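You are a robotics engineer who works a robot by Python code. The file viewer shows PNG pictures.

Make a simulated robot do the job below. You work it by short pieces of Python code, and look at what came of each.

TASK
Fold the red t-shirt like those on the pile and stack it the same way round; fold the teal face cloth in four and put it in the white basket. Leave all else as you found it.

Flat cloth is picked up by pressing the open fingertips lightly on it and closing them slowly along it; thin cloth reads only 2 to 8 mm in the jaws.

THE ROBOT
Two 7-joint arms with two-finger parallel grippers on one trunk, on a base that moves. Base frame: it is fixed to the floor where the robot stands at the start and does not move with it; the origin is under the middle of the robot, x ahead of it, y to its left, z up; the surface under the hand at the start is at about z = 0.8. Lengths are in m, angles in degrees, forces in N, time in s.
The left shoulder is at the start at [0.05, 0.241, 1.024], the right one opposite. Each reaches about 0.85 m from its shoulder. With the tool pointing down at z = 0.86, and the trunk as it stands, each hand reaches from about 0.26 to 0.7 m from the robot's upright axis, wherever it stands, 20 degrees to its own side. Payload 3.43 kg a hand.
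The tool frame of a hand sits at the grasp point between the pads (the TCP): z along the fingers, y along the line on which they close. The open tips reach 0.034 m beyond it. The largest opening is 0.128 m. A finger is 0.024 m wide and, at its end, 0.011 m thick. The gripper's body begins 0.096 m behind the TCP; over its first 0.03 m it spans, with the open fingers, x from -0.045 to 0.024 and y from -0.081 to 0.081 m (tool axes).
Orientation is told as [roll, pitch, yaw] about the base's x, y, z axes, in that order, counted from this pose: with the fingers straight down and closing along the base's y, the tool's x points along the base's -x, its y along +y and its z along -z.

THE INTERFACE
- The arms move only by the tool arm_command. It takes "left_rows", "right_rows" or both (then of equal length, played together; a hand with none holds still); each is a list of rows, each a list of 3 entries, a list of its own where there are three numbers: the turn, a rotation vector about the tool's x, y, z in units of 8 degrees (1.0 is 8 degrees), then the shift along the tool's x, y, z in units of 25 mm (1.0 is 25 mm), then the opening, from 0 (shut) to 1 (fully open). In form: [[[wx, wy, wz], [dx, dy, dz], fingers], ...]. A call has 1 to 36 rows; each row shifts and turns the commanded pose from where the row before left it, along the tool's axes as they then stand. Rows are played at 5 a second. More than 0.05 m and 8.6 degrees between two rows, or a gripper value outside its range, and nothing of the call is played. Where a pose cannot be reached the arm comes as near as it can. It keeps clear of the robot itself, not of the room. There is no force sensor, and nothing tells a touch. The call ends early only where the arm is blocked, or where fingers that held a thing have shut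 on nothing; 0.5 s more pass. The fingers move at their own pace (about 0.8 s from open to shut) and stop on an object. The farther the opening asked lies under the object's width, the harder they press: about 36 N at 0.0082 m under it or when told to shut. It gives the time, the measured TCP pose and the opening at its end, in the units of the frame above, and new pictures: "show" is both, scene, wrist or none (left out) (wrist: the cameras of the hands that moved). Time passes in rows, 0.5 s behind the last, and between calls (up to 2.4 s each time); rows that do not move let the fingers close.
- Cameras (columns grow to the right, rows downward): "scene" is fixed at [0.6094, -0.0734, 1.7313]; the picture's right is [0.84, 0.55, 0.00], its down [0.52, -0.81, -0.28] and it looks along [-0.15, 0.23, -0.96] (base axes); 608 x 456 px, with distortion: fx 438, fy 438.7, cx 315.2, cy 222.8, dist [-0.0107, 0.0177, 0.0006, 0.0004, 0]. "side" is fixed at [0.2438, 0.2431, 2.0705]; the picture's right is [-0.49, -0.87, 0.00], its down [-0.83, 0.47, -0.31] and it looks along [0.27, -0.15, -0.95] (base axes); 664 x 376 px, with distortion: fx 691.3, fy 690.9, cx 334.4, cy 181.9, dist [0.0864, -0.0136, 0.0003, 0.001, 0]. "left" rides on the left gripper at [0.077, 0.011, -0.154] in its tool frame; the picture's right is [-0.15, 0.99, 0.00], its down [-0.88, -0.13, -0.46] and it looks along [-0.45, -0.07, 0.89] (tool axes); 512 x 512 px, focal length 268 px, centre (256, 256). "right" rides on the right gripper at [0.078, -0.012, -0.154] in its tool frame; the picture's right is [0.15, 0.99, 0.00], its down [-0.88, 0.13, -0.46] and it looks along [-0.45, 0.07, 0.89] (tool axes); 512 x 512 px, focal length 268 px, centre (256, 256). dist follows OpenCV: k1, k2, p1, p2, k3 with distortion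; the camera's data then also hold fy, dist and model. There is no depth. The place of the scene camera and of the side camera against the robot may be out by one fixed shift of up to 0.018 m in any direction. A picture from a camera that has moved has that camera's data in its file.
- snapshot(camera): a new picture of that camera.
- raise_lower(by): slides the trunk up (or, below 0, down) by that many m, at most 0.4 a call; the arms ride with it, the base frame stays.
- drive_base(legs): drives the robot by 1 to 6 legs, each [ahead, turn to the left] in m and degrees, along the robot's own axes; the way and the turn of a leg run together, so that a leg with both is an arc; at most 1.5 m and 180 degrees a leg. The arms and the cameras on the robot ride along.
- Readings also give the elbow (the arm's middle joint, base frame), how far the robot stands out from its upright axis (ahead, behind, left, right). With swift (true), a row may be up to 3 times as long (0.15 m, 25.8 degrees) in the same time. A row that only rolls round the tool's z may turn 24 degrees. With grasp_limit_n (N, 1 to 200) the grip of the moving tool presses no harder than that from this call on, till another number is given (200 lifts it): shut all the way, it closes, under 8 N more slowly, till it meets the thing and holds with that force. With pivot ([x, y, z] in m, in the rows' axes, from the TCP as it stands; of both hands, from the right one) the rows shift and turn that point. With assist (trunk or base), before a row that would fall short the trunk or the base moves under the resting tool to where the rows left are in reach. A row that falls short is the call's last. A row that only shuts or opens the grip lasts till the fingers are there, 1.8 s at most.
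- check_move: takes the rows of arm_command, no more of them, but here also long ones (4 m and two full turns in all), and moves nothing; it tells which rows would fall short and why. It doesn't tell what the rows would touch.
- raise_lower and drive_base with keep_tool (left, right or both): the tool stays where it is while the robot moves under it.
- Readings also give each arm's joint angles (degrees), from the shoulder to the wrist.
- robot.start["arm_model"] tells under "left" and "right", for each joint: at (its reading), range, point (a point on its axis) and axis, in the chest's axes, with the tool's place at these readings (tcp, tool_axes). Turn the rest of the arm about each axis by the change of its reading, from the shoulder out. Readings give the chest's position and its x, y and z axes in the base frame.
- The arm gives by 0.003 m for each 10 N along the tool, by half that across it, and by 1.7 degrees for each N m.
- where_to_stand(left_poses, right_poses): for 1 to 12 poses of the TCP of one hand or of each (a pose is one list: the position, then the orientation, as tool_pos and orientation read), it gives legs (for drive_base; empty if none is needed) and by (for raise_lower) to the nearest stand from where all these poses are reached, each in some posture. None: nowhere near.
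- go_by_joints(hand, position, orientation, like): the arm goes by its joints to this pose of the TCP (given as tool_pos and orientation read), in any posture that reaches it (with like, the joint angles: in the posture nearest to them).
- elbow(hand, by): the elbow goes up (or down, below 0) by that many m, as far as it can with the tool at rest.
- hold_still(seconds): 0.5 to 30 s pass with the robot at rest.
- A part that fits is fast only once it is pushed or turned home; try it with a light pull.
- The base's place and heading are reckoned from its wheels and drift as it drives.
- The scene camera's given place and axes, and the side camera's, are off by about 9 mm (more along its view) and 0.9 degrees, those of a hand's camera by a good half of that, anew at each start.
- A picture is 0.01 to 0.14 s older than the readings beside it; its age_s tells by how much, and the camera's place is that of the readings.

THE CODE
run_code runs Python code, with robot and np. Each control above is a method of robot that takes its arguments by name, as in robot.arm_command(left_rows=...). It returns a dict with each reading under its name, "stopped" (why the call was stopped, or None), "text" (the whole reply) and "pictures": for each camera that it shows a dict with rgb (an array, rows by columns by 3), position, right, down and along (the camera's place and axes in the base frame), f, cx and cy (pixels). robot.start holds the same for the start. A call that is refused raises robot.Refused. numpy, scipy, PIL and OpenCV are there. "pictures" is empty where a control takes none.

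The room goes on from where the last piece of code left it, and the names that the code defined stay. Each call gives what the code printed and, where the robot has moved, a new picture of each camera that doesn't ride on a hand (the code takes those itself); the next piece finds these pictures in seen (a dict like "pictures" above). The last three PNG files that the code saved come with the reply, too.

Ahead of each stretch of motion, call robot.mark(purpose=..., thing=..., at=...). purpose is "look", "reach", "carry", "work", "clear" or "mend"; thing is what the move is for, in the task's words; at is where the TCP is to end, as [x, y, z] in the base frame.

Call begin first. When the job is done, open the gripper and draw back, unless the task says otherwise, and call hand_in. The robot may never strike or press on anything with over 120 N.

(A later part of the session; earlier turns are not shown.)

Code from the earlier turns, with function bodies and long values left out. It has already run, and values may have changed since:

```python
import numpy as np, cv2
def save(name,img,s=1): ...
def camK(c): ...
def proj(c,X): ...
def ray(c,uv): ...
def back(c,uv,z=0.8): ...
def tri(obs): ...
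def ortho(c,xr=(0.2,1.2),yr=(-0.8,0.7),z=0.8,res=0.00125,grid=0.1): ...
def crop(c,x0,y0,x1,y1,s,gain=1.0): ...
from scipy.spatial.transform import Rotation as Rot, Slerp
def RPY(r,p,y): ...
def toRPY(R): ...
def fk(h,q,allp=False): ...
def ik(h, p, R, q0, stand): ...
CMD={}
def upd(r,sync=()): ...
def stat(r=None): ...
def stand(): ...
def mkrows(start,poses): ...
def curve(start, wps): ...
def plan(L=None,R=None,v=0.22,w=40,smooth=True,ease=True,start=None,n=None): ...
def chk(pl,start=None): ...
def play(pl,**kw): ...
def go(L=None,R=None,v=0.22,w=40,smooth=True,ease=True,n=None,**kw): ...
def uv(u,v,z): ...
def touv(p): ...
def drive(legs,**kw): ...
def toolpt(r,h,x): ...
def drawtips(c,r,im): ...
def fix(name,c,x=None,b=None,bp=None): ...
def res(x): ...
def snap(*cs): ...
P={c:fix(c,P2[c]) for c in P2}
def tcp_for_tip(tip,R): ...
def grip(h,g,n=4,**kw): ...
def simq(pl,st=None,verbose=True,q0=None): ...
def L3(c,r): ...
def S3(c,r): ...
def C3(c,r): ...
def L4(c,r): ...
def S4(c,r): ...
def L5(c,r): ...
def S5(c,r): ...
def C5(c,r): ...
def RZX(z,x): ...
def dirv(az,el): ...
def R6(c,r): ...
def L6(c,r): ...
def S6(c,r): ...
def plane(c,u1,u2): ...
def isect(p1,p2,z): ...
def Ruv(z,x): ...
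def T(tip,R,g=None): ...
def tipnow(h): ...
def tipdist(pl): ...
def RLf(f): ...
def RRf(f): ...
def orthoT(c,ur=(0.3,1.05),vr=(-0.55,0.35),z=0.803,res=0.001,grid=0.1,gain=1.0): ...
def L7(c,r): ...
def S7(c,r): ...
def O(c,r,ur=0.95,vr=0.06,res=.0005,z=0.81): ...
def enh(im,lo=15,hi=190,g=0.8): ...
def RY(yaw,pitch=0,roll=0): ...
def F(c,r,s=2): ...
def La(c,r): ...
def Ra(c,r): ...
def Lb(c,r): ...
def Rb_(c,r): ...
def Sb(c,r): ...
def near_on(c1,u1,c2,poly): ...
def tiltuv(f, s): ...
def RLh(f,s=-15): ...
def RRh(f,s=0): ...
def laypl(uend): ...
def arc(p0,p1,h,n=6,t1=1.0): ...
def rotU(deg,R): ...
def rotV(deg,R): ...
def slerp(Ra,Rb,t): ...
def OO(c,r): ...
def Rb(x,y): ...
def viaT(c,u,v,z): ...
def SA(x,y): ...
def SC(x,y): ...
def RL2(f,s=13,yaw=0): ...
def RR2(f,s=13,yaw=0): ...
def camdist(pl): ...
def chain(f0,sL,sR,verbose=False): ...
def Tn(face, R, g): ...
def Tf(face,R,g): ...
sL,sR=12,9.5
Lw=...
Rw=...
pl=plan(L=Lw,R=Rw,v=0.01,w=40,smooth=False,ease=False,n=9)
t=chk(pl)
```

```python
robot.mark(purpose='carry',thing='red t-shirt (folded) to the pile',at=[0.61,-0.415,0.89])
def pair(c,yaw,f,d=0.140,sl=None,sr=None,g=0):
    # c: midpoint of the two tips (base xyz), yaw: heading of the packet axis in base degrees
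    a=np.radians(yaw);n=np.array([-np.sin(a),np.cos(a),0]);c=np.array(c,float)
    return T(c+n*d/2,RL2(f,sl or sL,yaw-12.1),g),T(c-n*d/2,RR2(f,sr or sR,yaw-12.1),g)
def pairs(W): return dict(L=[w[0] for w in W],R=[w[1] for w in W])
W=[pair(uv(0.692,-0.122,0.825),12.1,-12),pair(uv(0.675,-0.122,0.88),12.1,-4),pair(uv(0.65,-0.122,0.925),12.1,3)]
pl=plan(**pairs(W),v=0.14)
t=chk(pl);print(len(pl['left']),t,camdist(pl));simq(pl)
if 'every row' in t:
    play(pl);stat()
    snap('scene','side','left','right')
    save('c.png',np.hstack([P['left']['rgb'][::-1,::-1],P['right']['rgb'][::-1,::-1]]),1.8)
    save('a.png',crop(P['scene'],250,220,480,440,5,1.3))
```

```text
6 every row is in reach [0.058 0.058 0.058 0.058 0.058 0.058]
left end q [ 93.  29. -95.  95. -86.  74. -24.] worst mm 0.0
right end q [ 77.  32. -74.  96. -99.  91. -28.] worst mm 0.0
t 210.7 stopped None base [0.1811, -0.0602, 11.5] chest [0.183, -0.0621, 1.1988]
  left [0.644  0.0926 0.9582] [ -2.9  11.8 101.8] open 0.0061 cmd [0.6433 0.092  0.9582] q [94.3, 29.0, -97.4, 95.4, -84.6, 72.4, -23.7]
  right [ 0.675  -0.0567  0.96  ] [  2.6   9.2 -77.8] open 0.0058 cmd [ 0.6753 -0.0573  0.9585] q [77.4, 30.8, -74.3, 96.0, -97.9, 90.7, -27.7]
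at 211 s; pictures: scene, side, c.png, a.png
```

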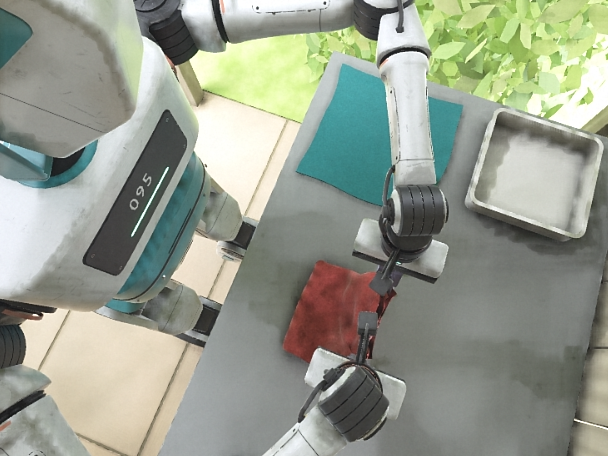

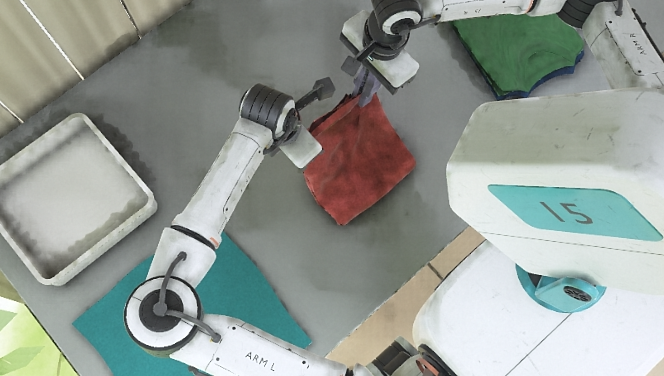

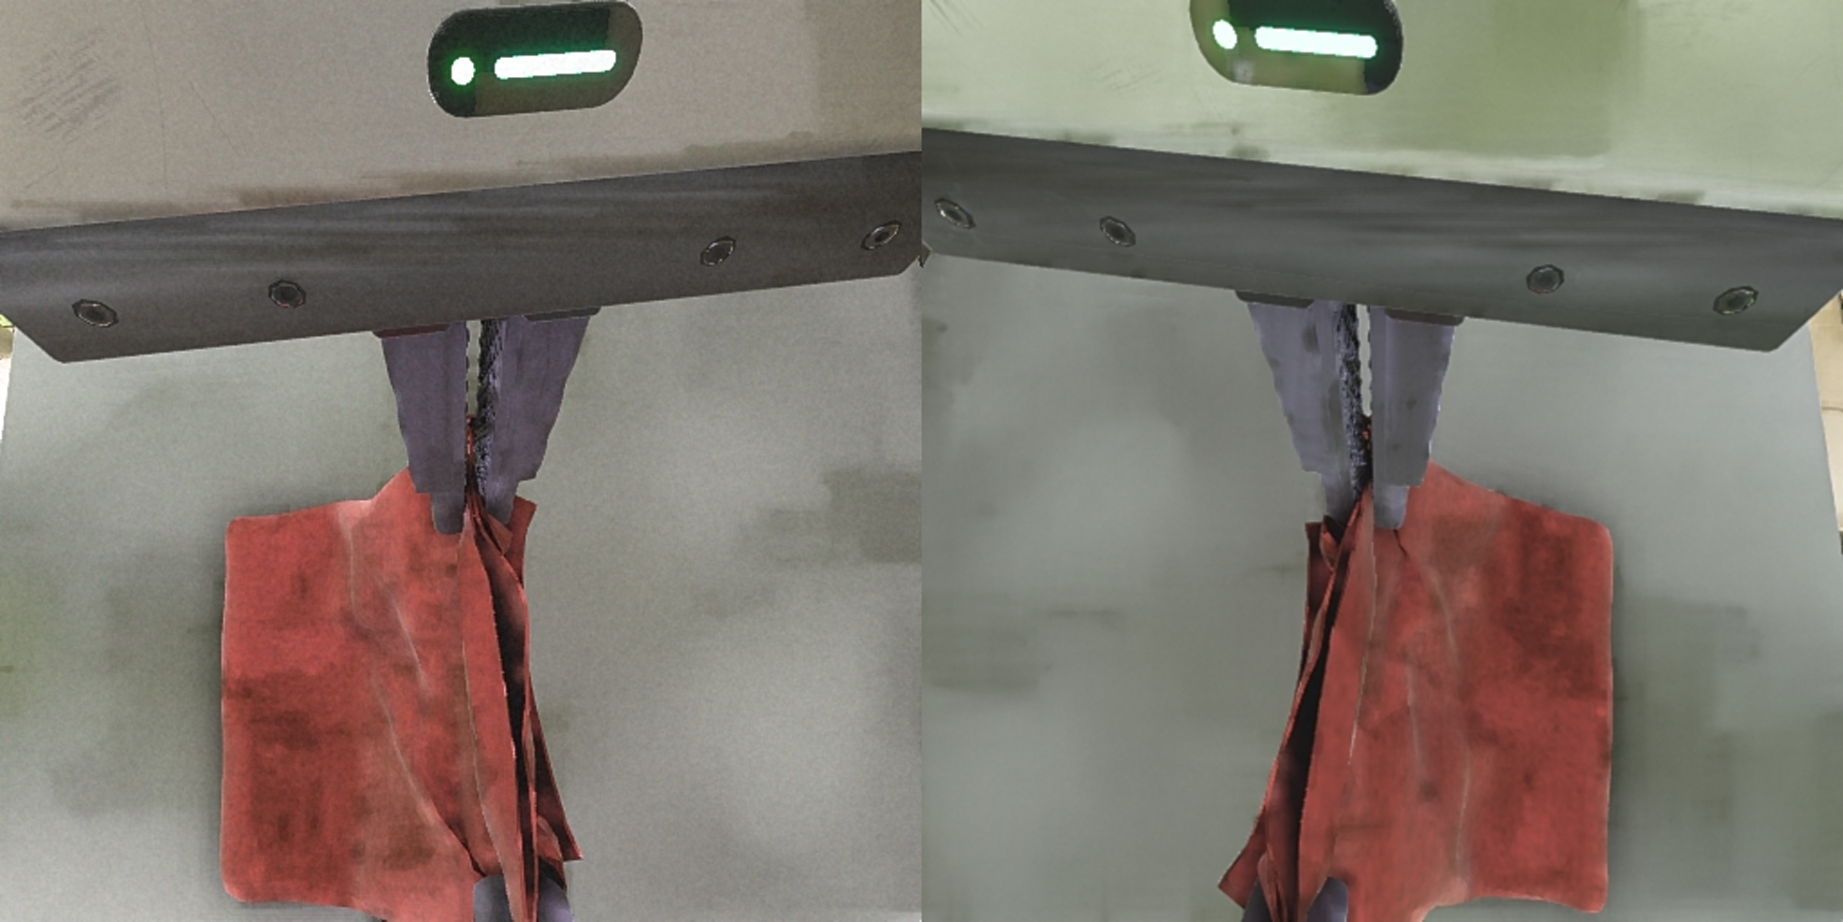

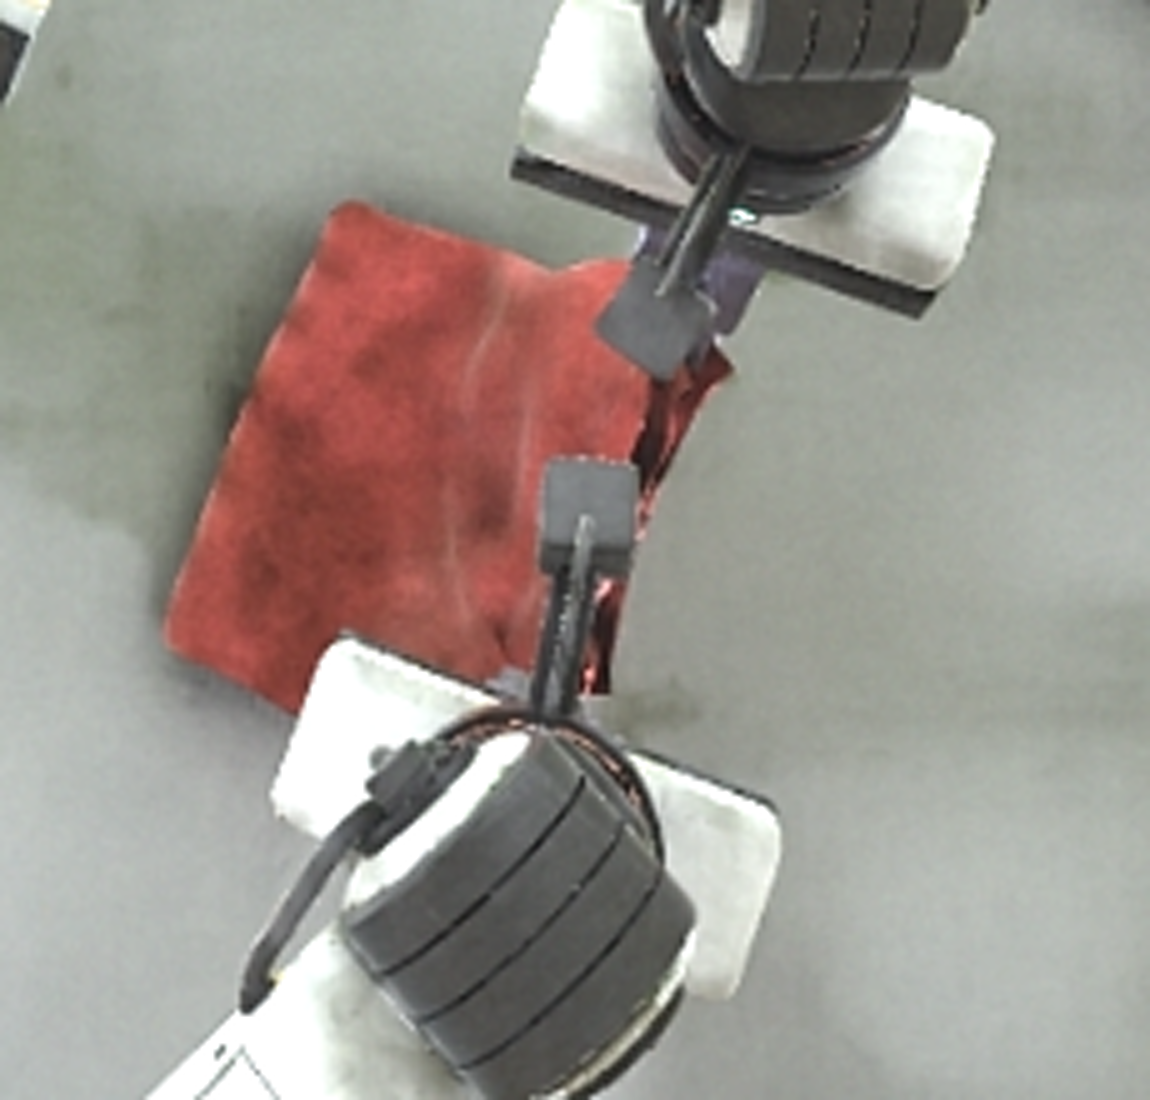

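```python
save('a.png',ortho(P['side'],(0.5,0.9),(-0.6,-0.22),z=0.83,res=0.0005,grid=0.05))
st0=stand()
Wl=[pair(uv(0.635,-0.122,0.98),12.1,9),pair(uv(0.635,-0.122,1.04),12.1,15),pair(uv(0.65,-0.122,1.085),12.1,20)]
pl1=plan(**pairs(Wl),v=0.2);Q1=simq(pl1);print(chk(pl1))
def turned(pl,dth):
    b=np.array([st0[0],st0[1],0]);Rz=Rot.from_euler('z',dth,degrees=True).as_matrix()
    return {h:[b+Rz@(p[-1][0]-b),Rz@p[-1][1],p[-1][2]] for h,p in pl.items()}
for hd in (-15,-21,-27):
    s1=turned(pl1,hd-st0[2])
    print(hd,np.round((s1['left'][0]+s1['right'][0])/2,3))
    W=[pair((0.74,-0.36,1.085),(hd+1)/2,27),pair((0.805,-0.415,1.06),1,33),pair((0.79,-0.415,1.02),1,35),pair((0.74,-0.415,0.975),1,37),pair((0.68,-0.415,0.92),1,38),pair((0.625,-0.415,0.865),1,38)]
    pl2=plan(**pairs(W),v=0.2,start=s1)
    Q=simq(pl2,st=(st0[0],st0[1],hd,st0[3]),q0={h:Q1[h][-1] for h in Q1})
    for h in Q: print(h,np.round(Q[h].min(0)),np.round(Q[h].max(0)))
print([j['range'] for j in robot.start['arm_model']['left']['joints']] if 'joints' in robot.start['arm_model']['left'] else robot.start['arm_model']['left'])
```

```text
left end q [111.  32. -90. 107. -86.  79. -15.] worst mm 0.0
right end q [ 92.  34. -66. 109. -97.  98. -20.] worst mm 0.0
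every row is in reach
-15 [ 0.634 -0.202  1.116]
left end q [  92.  -19. -116.   78. -124.   72.   34.] worst mm 0.0
right end q [  52.   73.  -68.  108. -108.   40.  -74.] worst mm 0.0
left [  92.  -19. -116.   42. -124.   67.  -20.] [111.  29. -90. 104. -87.  79.  34.]
right [  52.   36.  -68.   61. -108.   40.  -88.] [ 91.  73. -63. 108. -97.  97. -24.]
-21 [ 0.617 -0.248  1.116]
left end q [  92.  -12. -115.   84. -126.   76.   37.] worst mm 0.0
right end q [  54.   62.  -67.  102. -108.   45.  -77.] worst mm 0.0
left [  92.  -12. -115.   54. -126.   70.  -15.] [111.  30. -90. 104. -87.  79.  37.]
right [  54.   24.  -67.   49. -108.   45.  -93.] [ 91.  62. -64. 106. -98.  97. -24.]
-27 [ 0.595 -0.293  1.116]
left end q [  91.   -5. -114.   90. -128.   80.   41.] worst mm 0.0
right end q [  57.   52.  -67.   96. -108.   49.  -81.] worst mm 0.0
left [  91.   -5. -114.   65. -128.   73.  -16.] [111.  32. -90. 105. -87.  80.  41.]
right [  57.   10.  -68.   33. -108.   49. -100.] [ 92.  52. -64. 105. -98.  97. -24.]
{'at': [134.29, 42.66, -97.58, 112.82, -51.19, 98.49, -109.05], 'range': [[-66.0, 170.0], [-23.0, 147.0], [-147.0, 147.0], [2.0, 144.0], [-164.0, 164.0], [-115.0, 115.0], [-172.0, 172.0]], 'point': [[0.05, 0.1768, 0.0], [0.05, 0.2412, 0.0], [0.099, 0.3042, 0.0478], [0.2247, 0.4366, 0.1667], [0.2699, 0.3537, 0.1931], [0.336, 0.1631, 0.2229], [0.3359, 0.1631, 0.1679]], 'axis': [[0.0, -1.0, 0.0], [-0.6982, 0.0, 0.7159], [-0.5264, -0.6776, -0.5135], [0.6282, 0.097, -0.772], [-0.3239, 0.9347, -0.1461], [0.945, 0.3272, -0.0018], [0.0022, -0.0008, 1.0]], 'slides': [False, False, False, False, False, False, False], 'tcp': [0.3355, 0.1632, -0.0131], 'tool_axes': [[-1.0, -0.0009, 0.0022], [-0.0009, 1.0, 0.0008], [-0.0022, 0.0008, -1.0]]}
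at 211 s; pictures: scene, side, a.png
```

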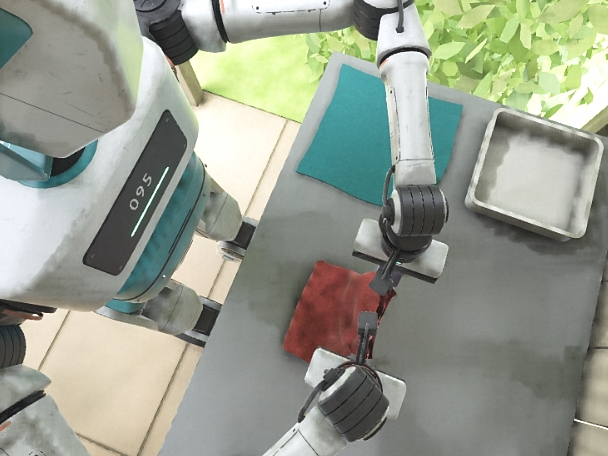

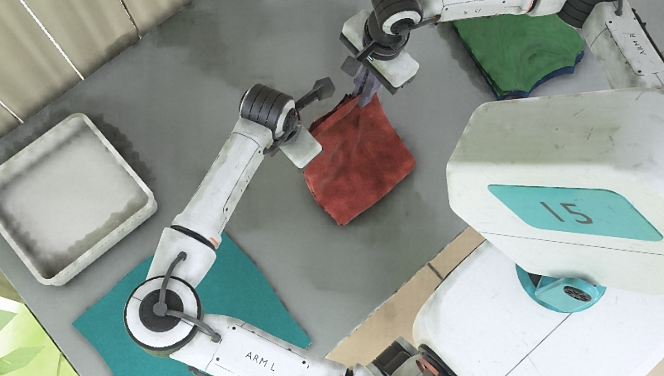

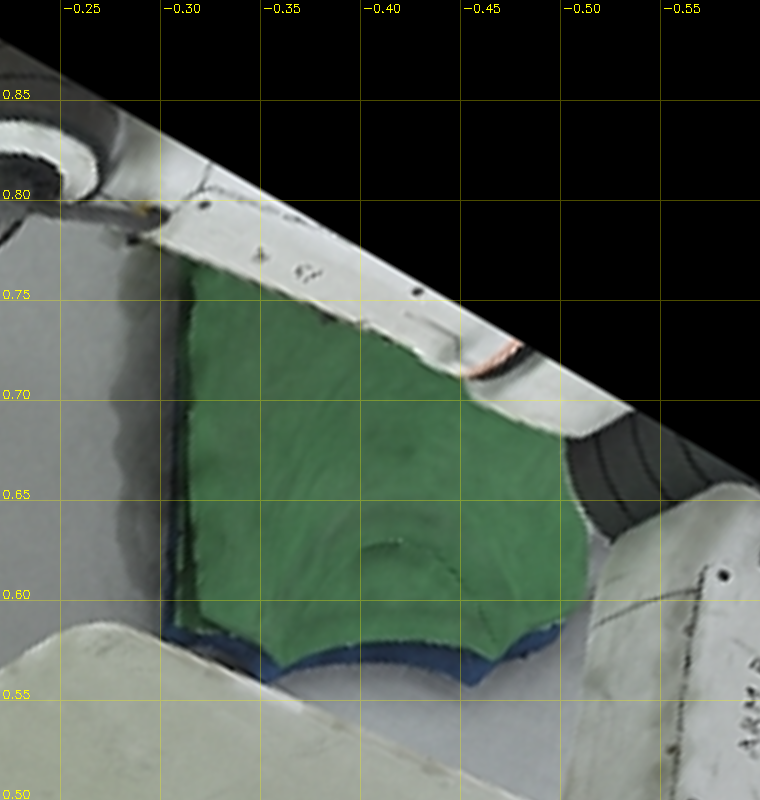

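```python
play(pl1);stat()
drive([[0,-33.5]])
for h in CMD: CMD[h][2]=0
snap('scene','side','left','right')
save('c.png',np.hstack([P['left']['rgb'][::-1,::-1],P['right']['rgb'][::-1,::-1]]),1.8)
save('a.png',np.hstack([ortho(P[c],(0.48,0.9),(-0.6,-0.22),z=0.833,res=0.0006,grid=0.05) for c in ('left','right','side')]))
```

```text
t 212.5 stopped None base [0.1811, -0.0602, 11.5] chest [0.1829, -0.0622, 1.1974]
  left [0.6346 0.0896 1.1163] [-20.2  10.9  98. ] open 0.0058 cmd [0.6339 0.0899 1.1163] q [111.9, 32.6, -90.3, 107.4, -85.2, 79.2, -14.8]
  right [ 0.6654 -0.0583  1.1178] [ 20.3   8.8 -74.8] open 0.0058 cmd [ 0.6658 -0.0594  1.1165] q [92.2, 33.1, -66.1, 108.8, -96.9, 98.6, -18.9]
t 215.1 stopped None base [0.1797, -0.0638, -20.9] chest [0.1827, -0.0624, 1.1975]
  left [ 0.6452 -0.1738  1.1154] [-20.3  11.   65.9] open 0.0058 cmd [ 0.6452 -0.1738  1.1154] q [111.8, 32.8, -90.3, 107.8, -85.4, 79.1, -14.5]
  right [ 0.5932 -0.3164  1.1179] [  20.3    8.7 -107.3] open 0.0058 cmd [ 0.5932 -0.3164  1.1179] q [92.3, 33.0, -66.2, 108.7, -97.0, 98.7, -18.6]
at 215 s; pictures: scene, side, c.png, a.png
```

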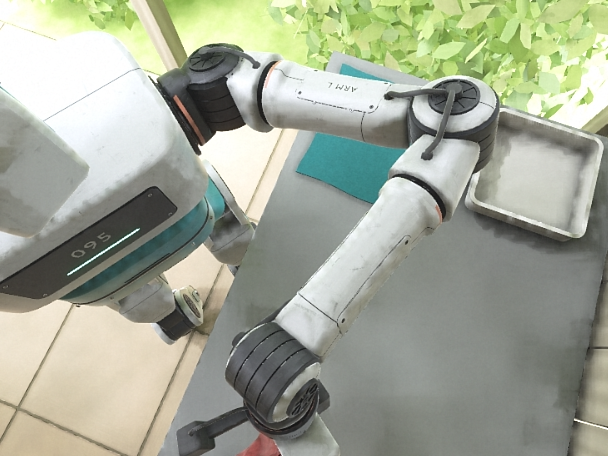

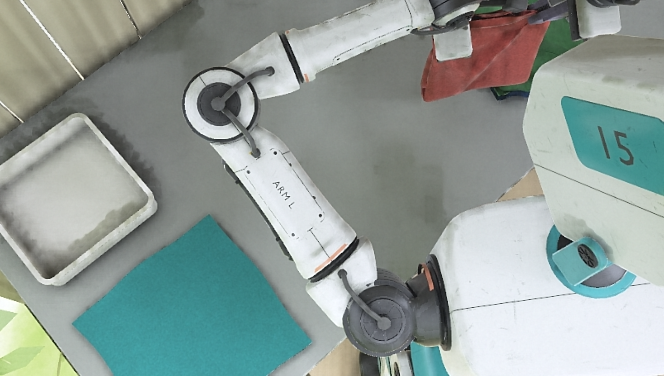

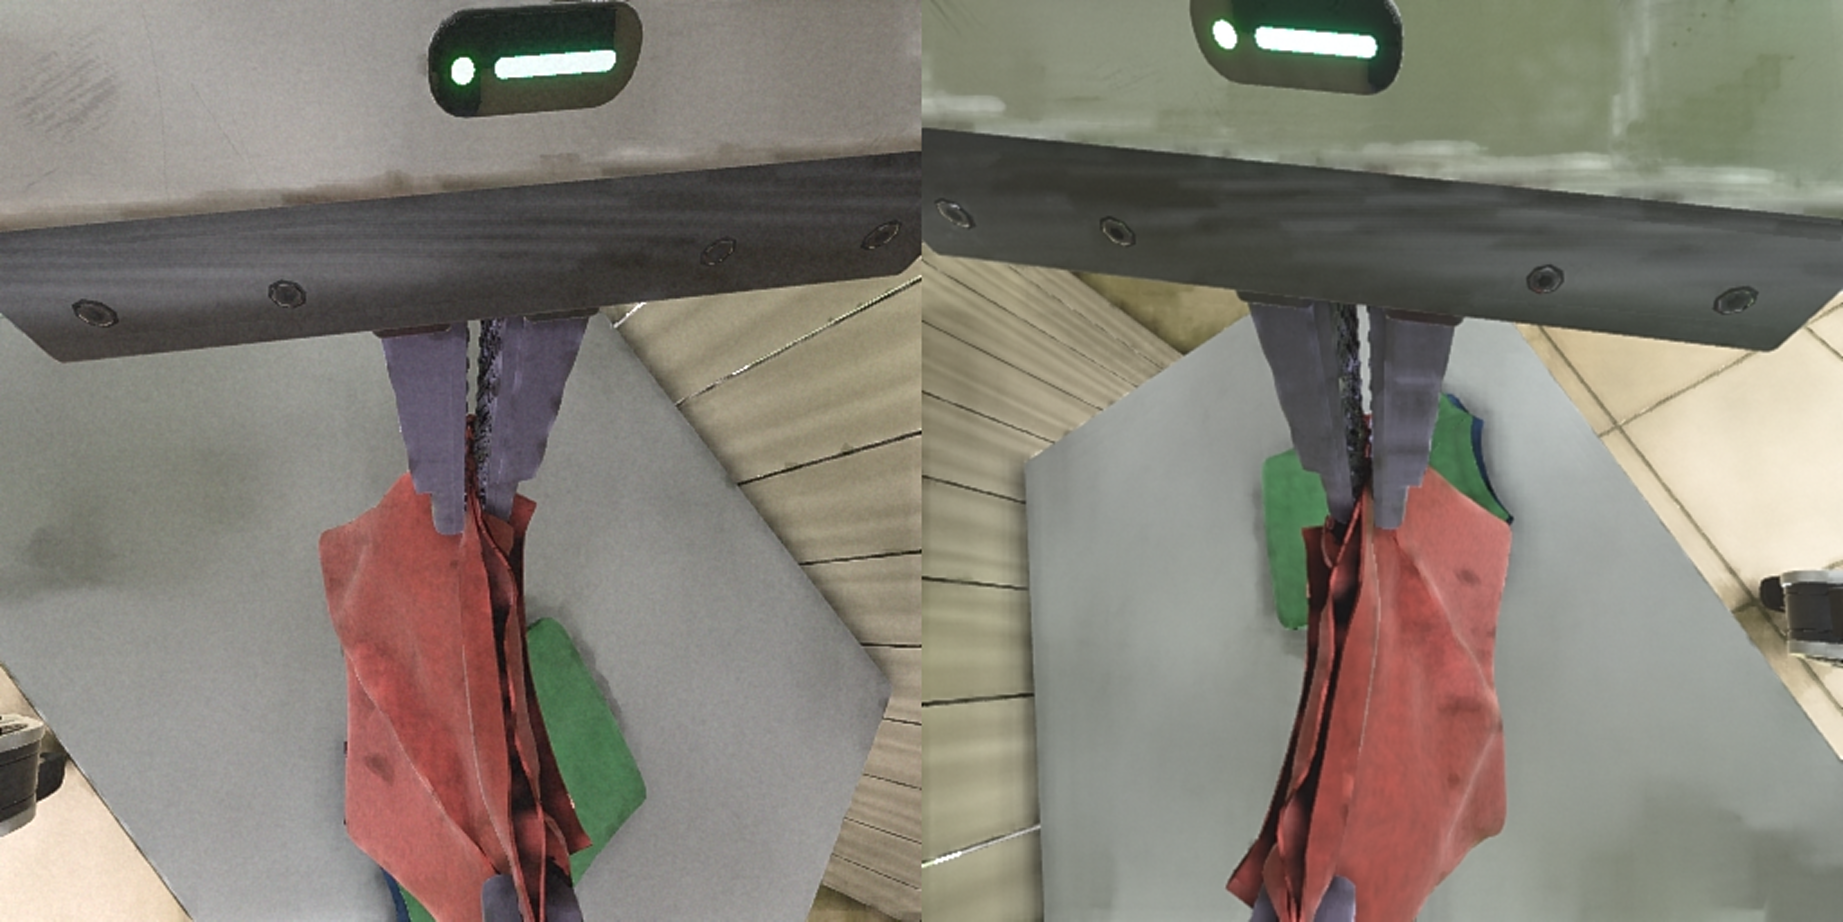

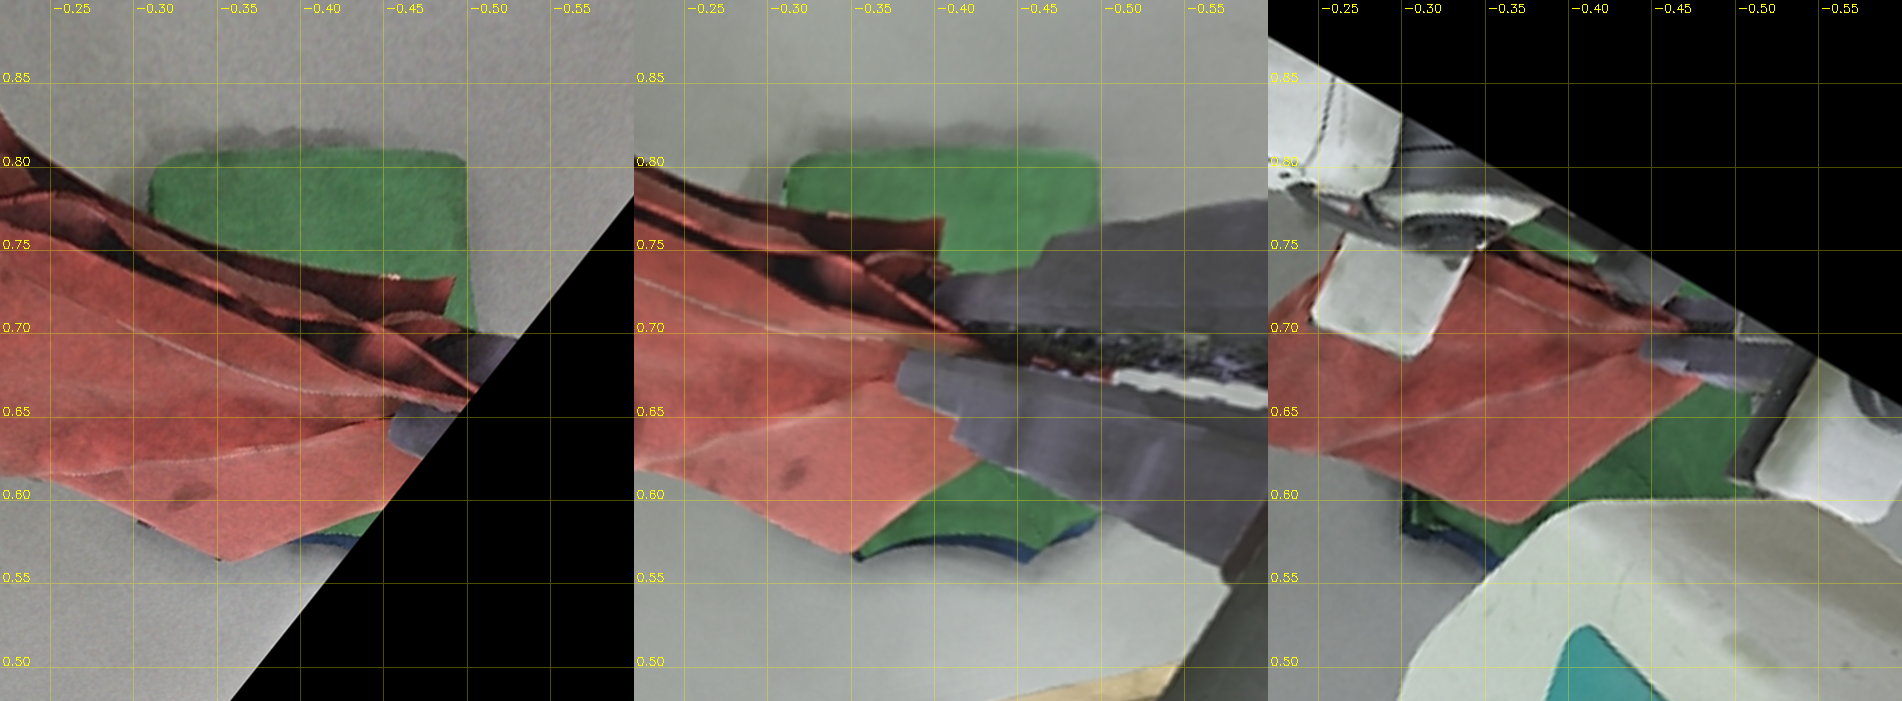

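```python
P1={k:dict(P[k]) for k in P}
def FL(x,y): return (511.5-x/1.8,511.5-y/1.8)
def FR(x,y): return (511.5-(x-921.6)/1.8,511.5-y/1.8)
for k,o in {'bl':[(P['left'],FL(321,538)),(P['right'],FR(1503,830))],'br':[(P['left'],FL(351,845)),(P['right'],FR(1511,530))],
 'pile far left':[(P['left'],FL(549,618)),(P['right'],FR(1283,627))],'pile far right':[(P['left'],FL(645,793)),(P['right'],FR(1265,463))]}.items():
    X,e=tri(o);print(k,np.round(X,4),np.round(e,4))
print('tips',tipnow('left'),tipnow('right'))
W=[pair((0.73,-0.35,1.088),-9,27),pair((0.805,-0.409,1.07),0.5,33)]
pl=plan(**pairs(W),v=0.18)
t=chk(pl);print(len(pl['left']),t,camdist(pl));simq(pl)
```

```text
bl [ 0.6217 -0.1564  0.9139] [0.0005 0.0005]
br [ 0.5628 -0.3186  0.9495] [0.0007 0.0007]
pile far left [ 0.7992 -0.3136  0.8351] [0.0022 0.0022]
pile far right [ 0.801  -0.4908  0.8389] [0. 0.]
tips [ 0.65348311 -0.18417078  1.08409765] [ 0.60589655 -0.31530255  1.08637869]
9 every row is in reach [0.055 0.056 0.057 0.057 0.058 0.058 0.058 0.058 0.058]
left end q [ 106.   -3. -100.   55. -101.   73.  -11.] worst mm 0.0
right end q [ 90.  24. -64.  49. -98.  76. -92.] worst mm 0.0
at 215 s; pictures: scene, side
```

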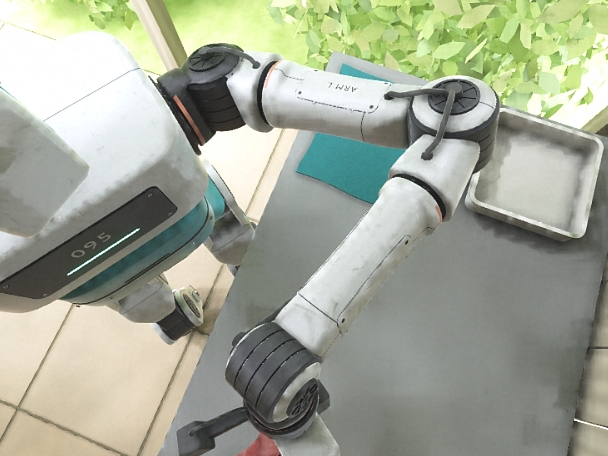

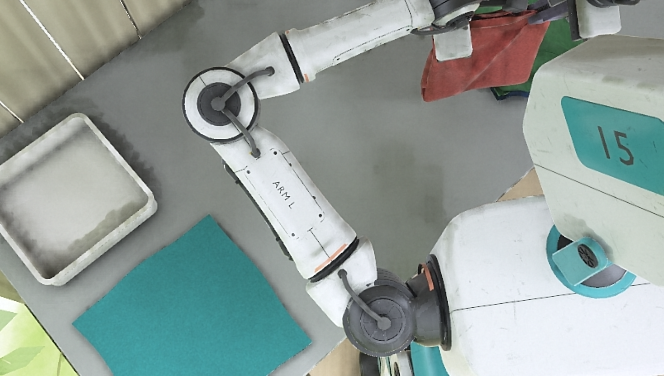

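```python
play(pl);stat()
snap('side','left','right')
save('c.png',np.hstack([P['left']['rgb'][::-1,::-1],P['right']['rgb'][::-1,::-1]]),1.8)
save('a.png',np.hstack([ortho(P[c],(0.48,0.9),(-0.6,-0.22),z=0.83,res=0.0006,grid=0.05) for c in ('left','right','side')]))
```

```text
t 217.8 stopped None base [0.1797, -0.0638, -20.9] chest [0.1828, -0.0621, 1.1975]
  left [ 0.7859 -0.3322  1.0979] [-33.5  10.1  83.8] open 0.0058 cmd [ 0.7862 -0.3321  1.0979] q [105.7, -2.9, -98.4, 55.5, -102.1, 73.3, -10.6]
  right [ 0.7874 -0.4847  1.0978] [ 33.3   7.7 -84.7] open 0.0058 cmd [ 0.7874 -0.4848  1.0981] q [89.3, 24.4, -64.3, 50.1, -98.7, 75.8, -90.9]
at 218 s; pictures: scene, side, c.png, a.png
```

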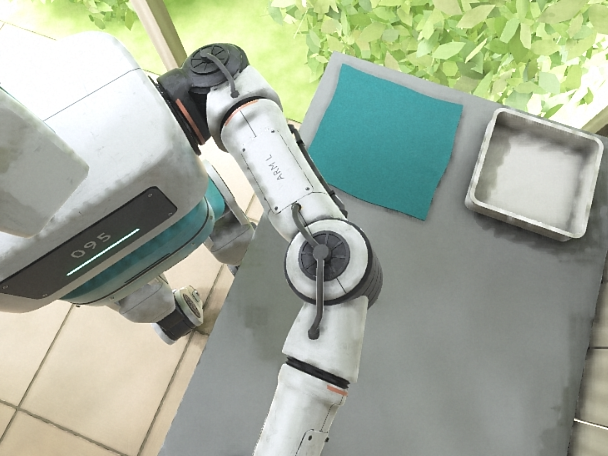

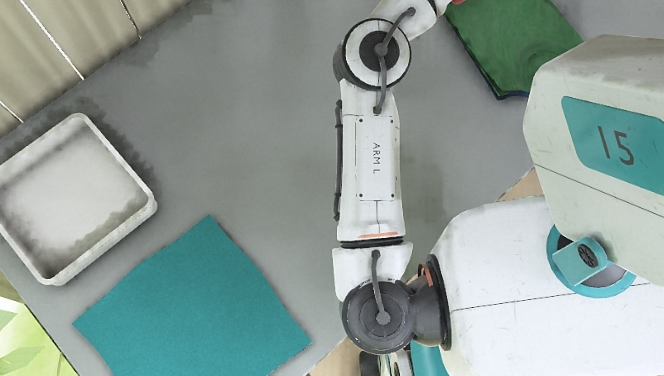

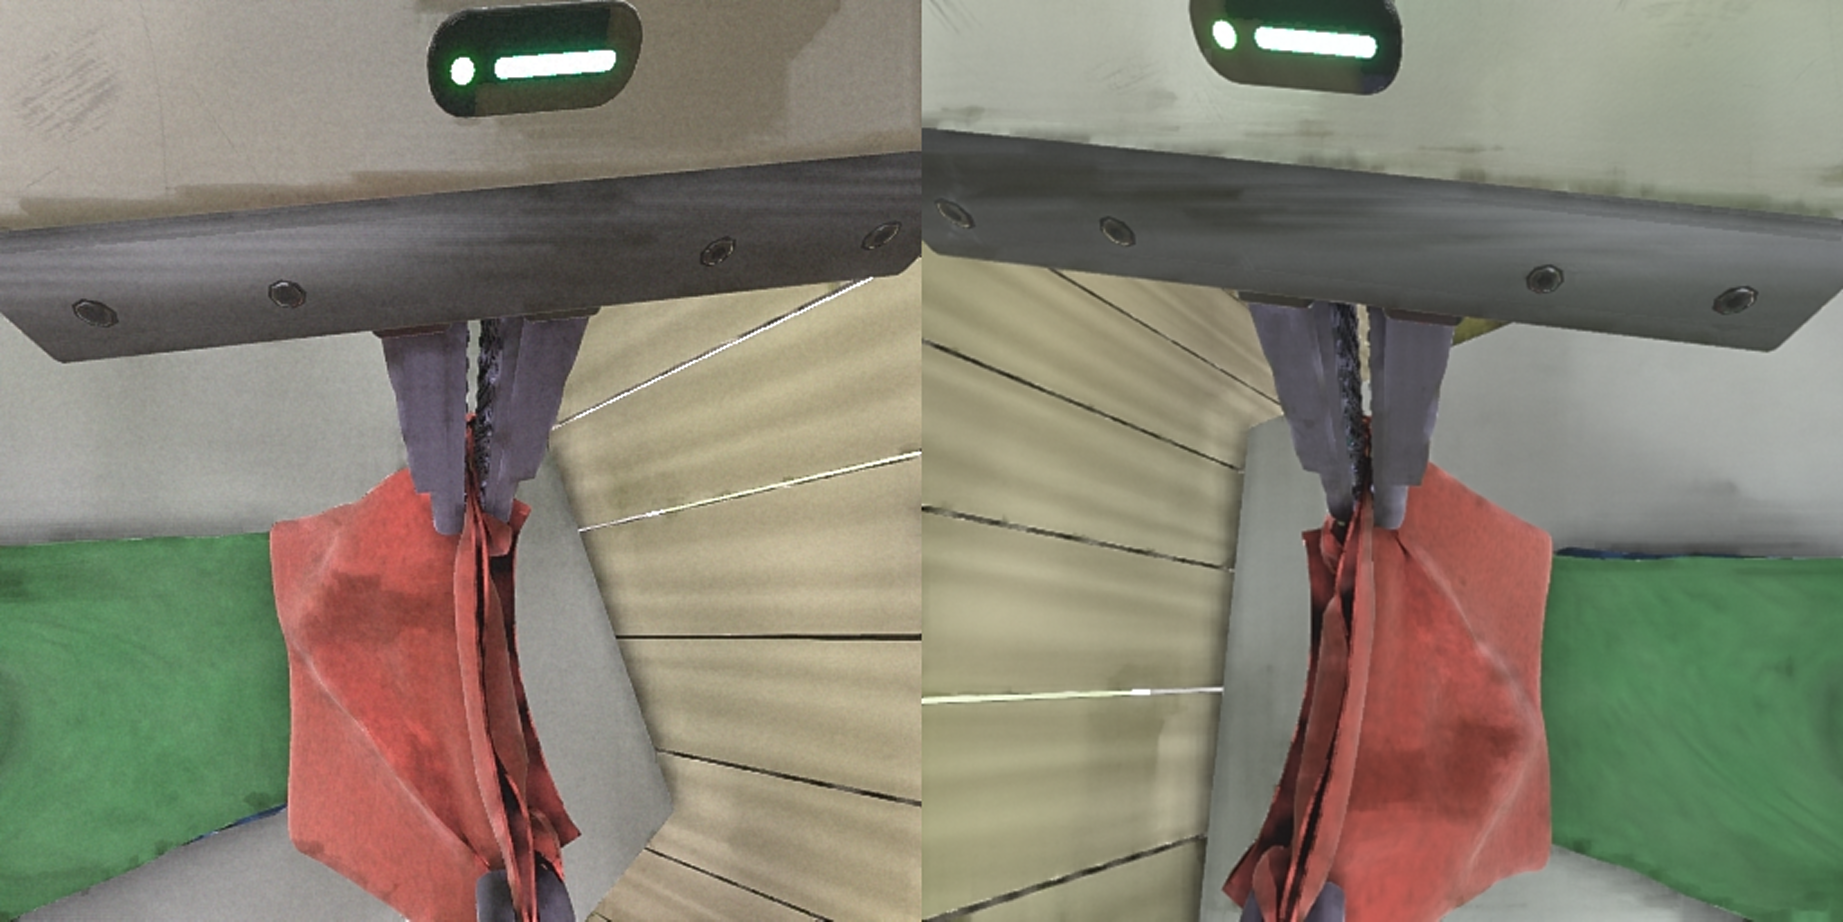

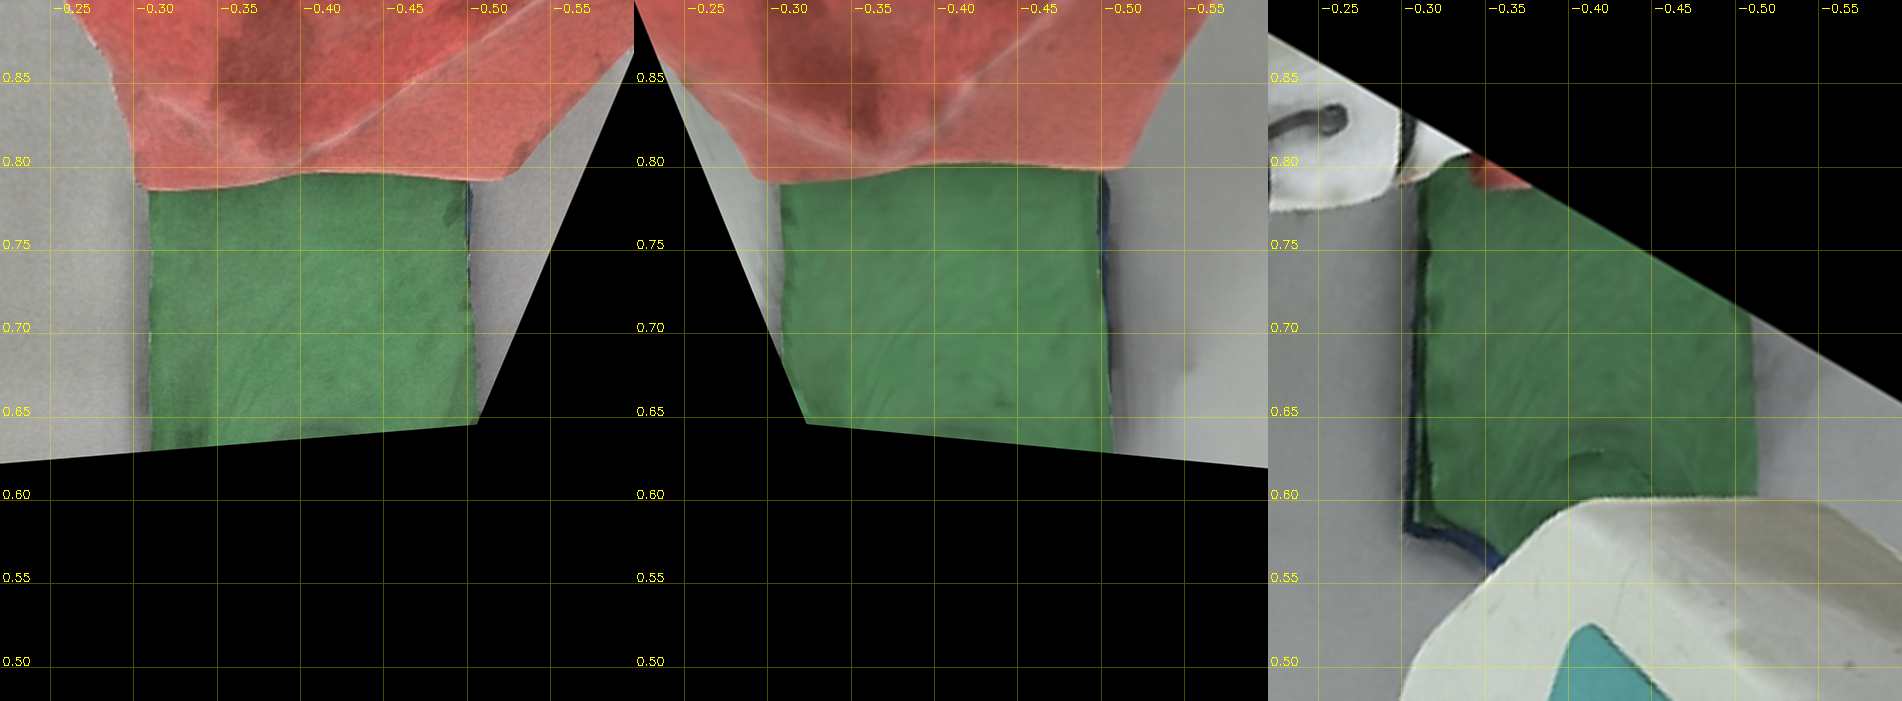

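```python
yc=-0.4035
W=[pair((0.826,yc,1.048),0.5,37,d=0.142),pair((0.815,yc,1.023),0.5,38,d=0.142),pair((0.785,yc,1.005),0.5,39,d=0.142),pair((0.74,yc,0.975),0.5,40,d=0.142),pair((0.705,yc,0.945),0.5,40,d=0.142)]
pl=plan(**pairs(W),v=0.11)
t=chk(pl);print(len(pl['left']),t,camdist(pl));simq(pl)
if 'every row' in t:
    play(pl);stat()
    snap('side','left','right')
    save('c.png',np.hstack([P['left']['rgb'][::-1,::-1],P['right']['rgb'][::-1,::-1]]),1.8)
    save('a.png',np.hstack([ortho(P[c],(0.48,0.9),(-0.6,-0.22),z=0.845,res=0.0006,grid=0.05) for c in ('left','right','side')]))
```

```text
10 every row is in reach [0.059 0.06  0.06  0.06  0.06  0.06  0.06  0.06  0.06  0.06 ]
left end q [  99.   -3. -110.   84. -122.   74.   24.] worst mm 0.0
right end q [  66.   50.  -65.   92. -106.   56.  -77.] worst mm 0.0
t 221.5 stopped None base [0.1797, -0.0638, -20.9] chest [0.1829, -0.062, 1.1967]
  left [ 0.6829 -0.3253  0.9705] [-40.3   9.1  82.6] open 0.0058 cmd [ 0.6829 -0.3256  0.9705] q [100.3, -3.4, -110.6, 84.3, -120.3, 73.1, 24.6]
  right [ 0.6835 -0.4798  0.97  ] [ 40.5   7.3 -83.5] open 0.0058 cmd [ 0.6841 -0.4803  0.9707] q [65.9, 51.2, -65.0, 93.3, -106.3, 55.4, -76.3]
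at 222 s; pictures: scene, side, c.png, a.png
```

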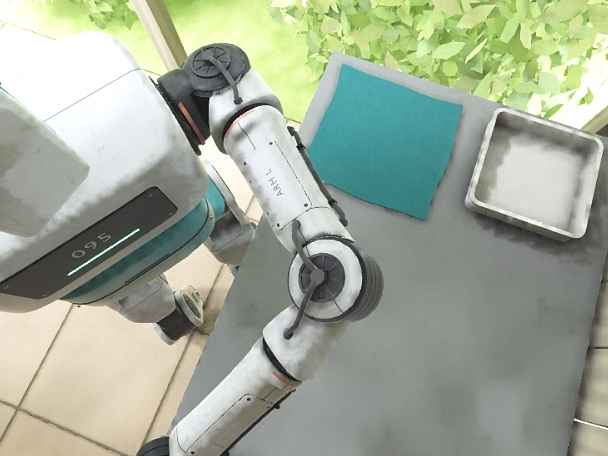

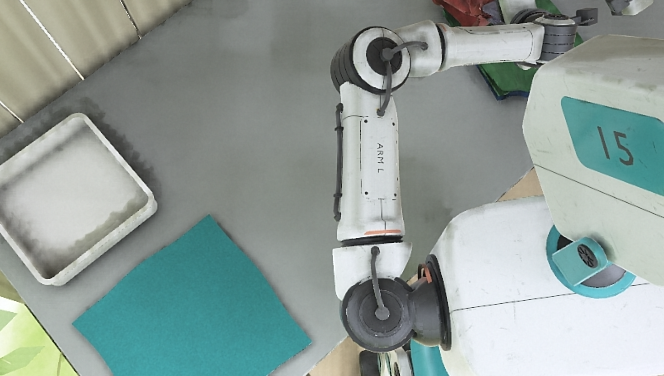

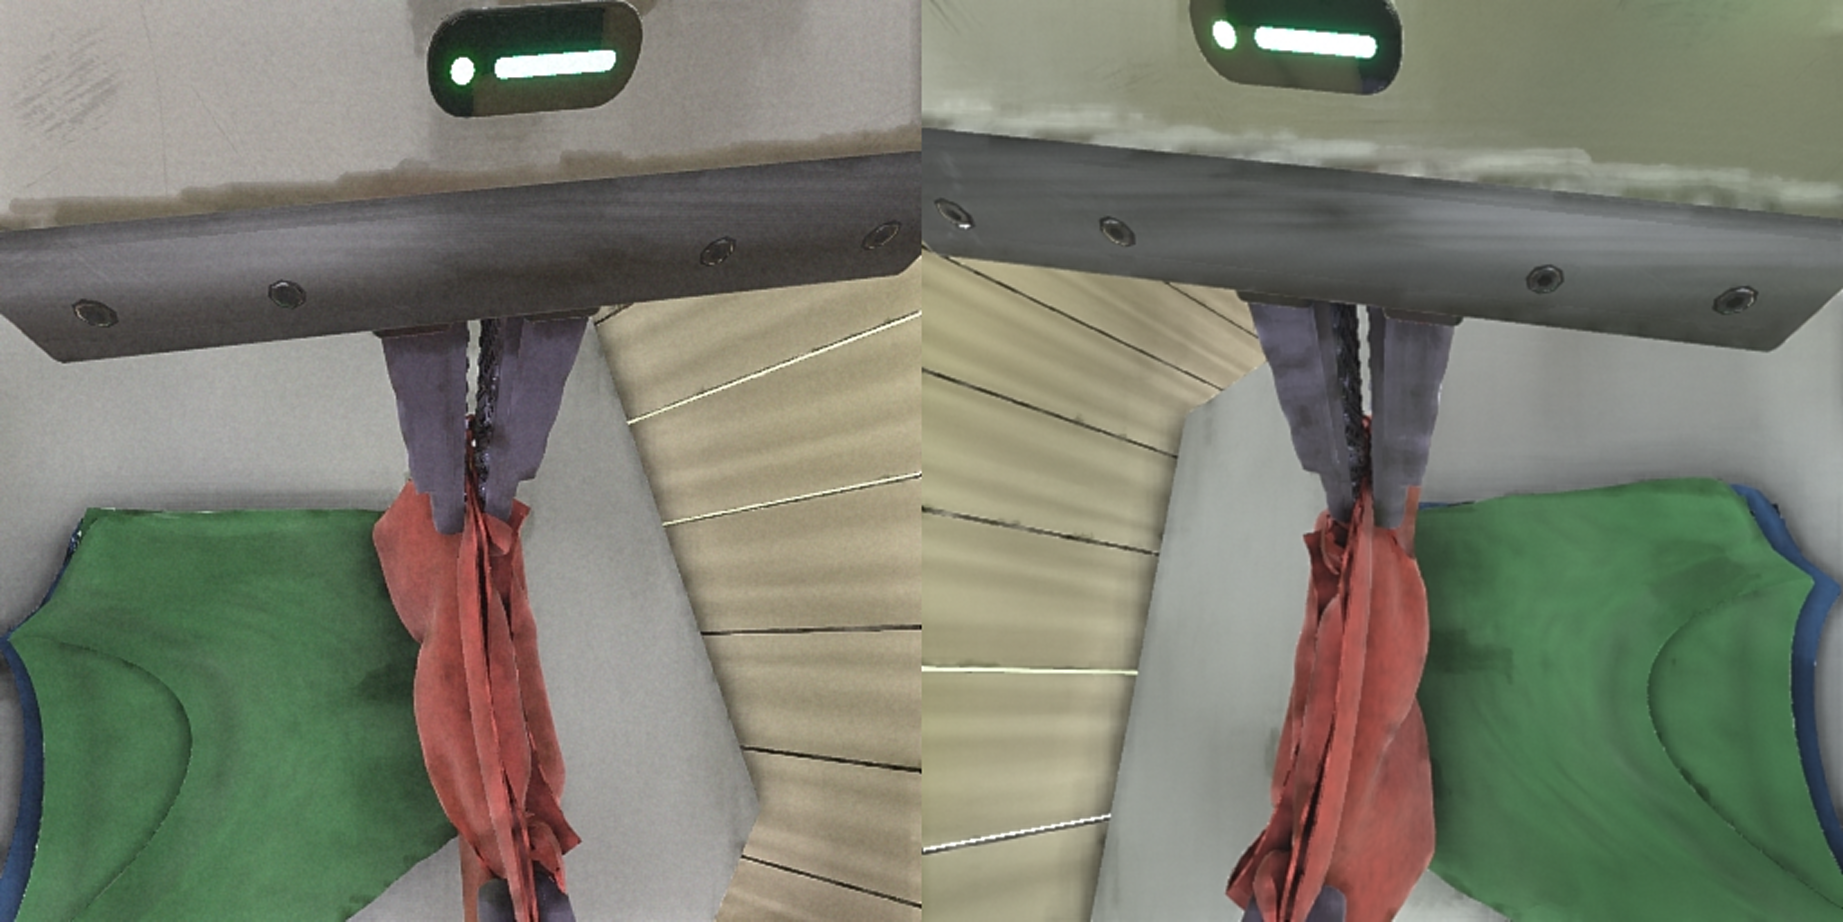

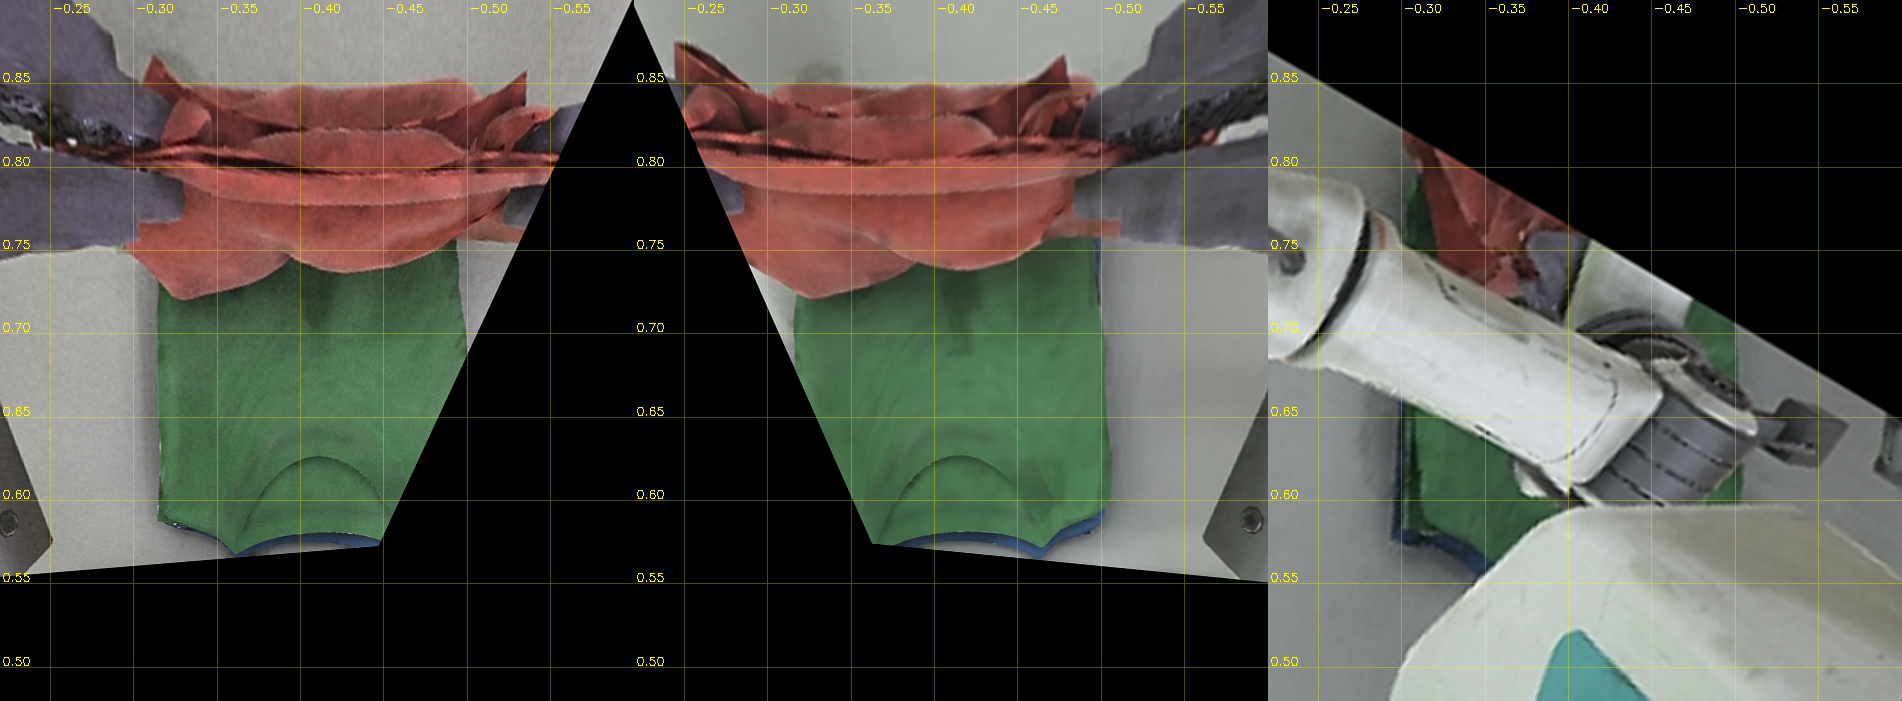

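```python
W=[pair((0.67,-0.405,0.921),1,40,d=0.142),pair((0.642,-0.407,0.892),1,40,d=0.142),pair((0.627,-0.408,0.858),1,40,d=0.142)]
pl=plan(**pairs(W),v=0.1)
t=chk(pl);print(len(pl['left']),t,camdist(pl));simq(pl)
if 'every row' in t:
    play(pl);stat()
    snap('side','left','right')
    save('c.png',np.hstack([P['left']['rgb'][::-1,::-1],P['right']['rgb'][::-1,::-1]]),1.8)
    save('a.png',np.hstack([ortho(P[c],(0.48,0.9),(-0.6,-0.22),z=0.85,res=0.0006,grid=0.05) for c in ('left','right','side')]))
```

```text
8 every row is in reach [0.06 0.06 0.06 0.06 0.06 0.06 0.06 0.06]
left end q [  92.  -12. -117.   87. -128.   77.   40.] worst mm 0.0
right end q [  53.   62.  -68.  104. -112.   42.  -75.] worst mm 0.0
t 223.7 stopped None base [0.1797, -0.0638, -20.9] chest [0.1827, -0.062, 1.1967]
  left [ 0.6034 -0.3302  0.8833] [-41.    9.3  83. ] open 0.0058 cmd [ 0.6043 -0.3303  0.8835] q [91.3, -12.2, -116.9, 86.9, -129.1, 77.2, 40.5]
  right [ 0.6059 -0.4847  0.8834] [ 40.5   7.3 -83. ] open 0.0058 cmd [ 0.6068 -0.485   0.8837] q [51.9, 62.9, -67.2, 104.2, -111.7, 41.7, -74.7]
at 224 s; pictures: scene, side, c.png, a.png
```

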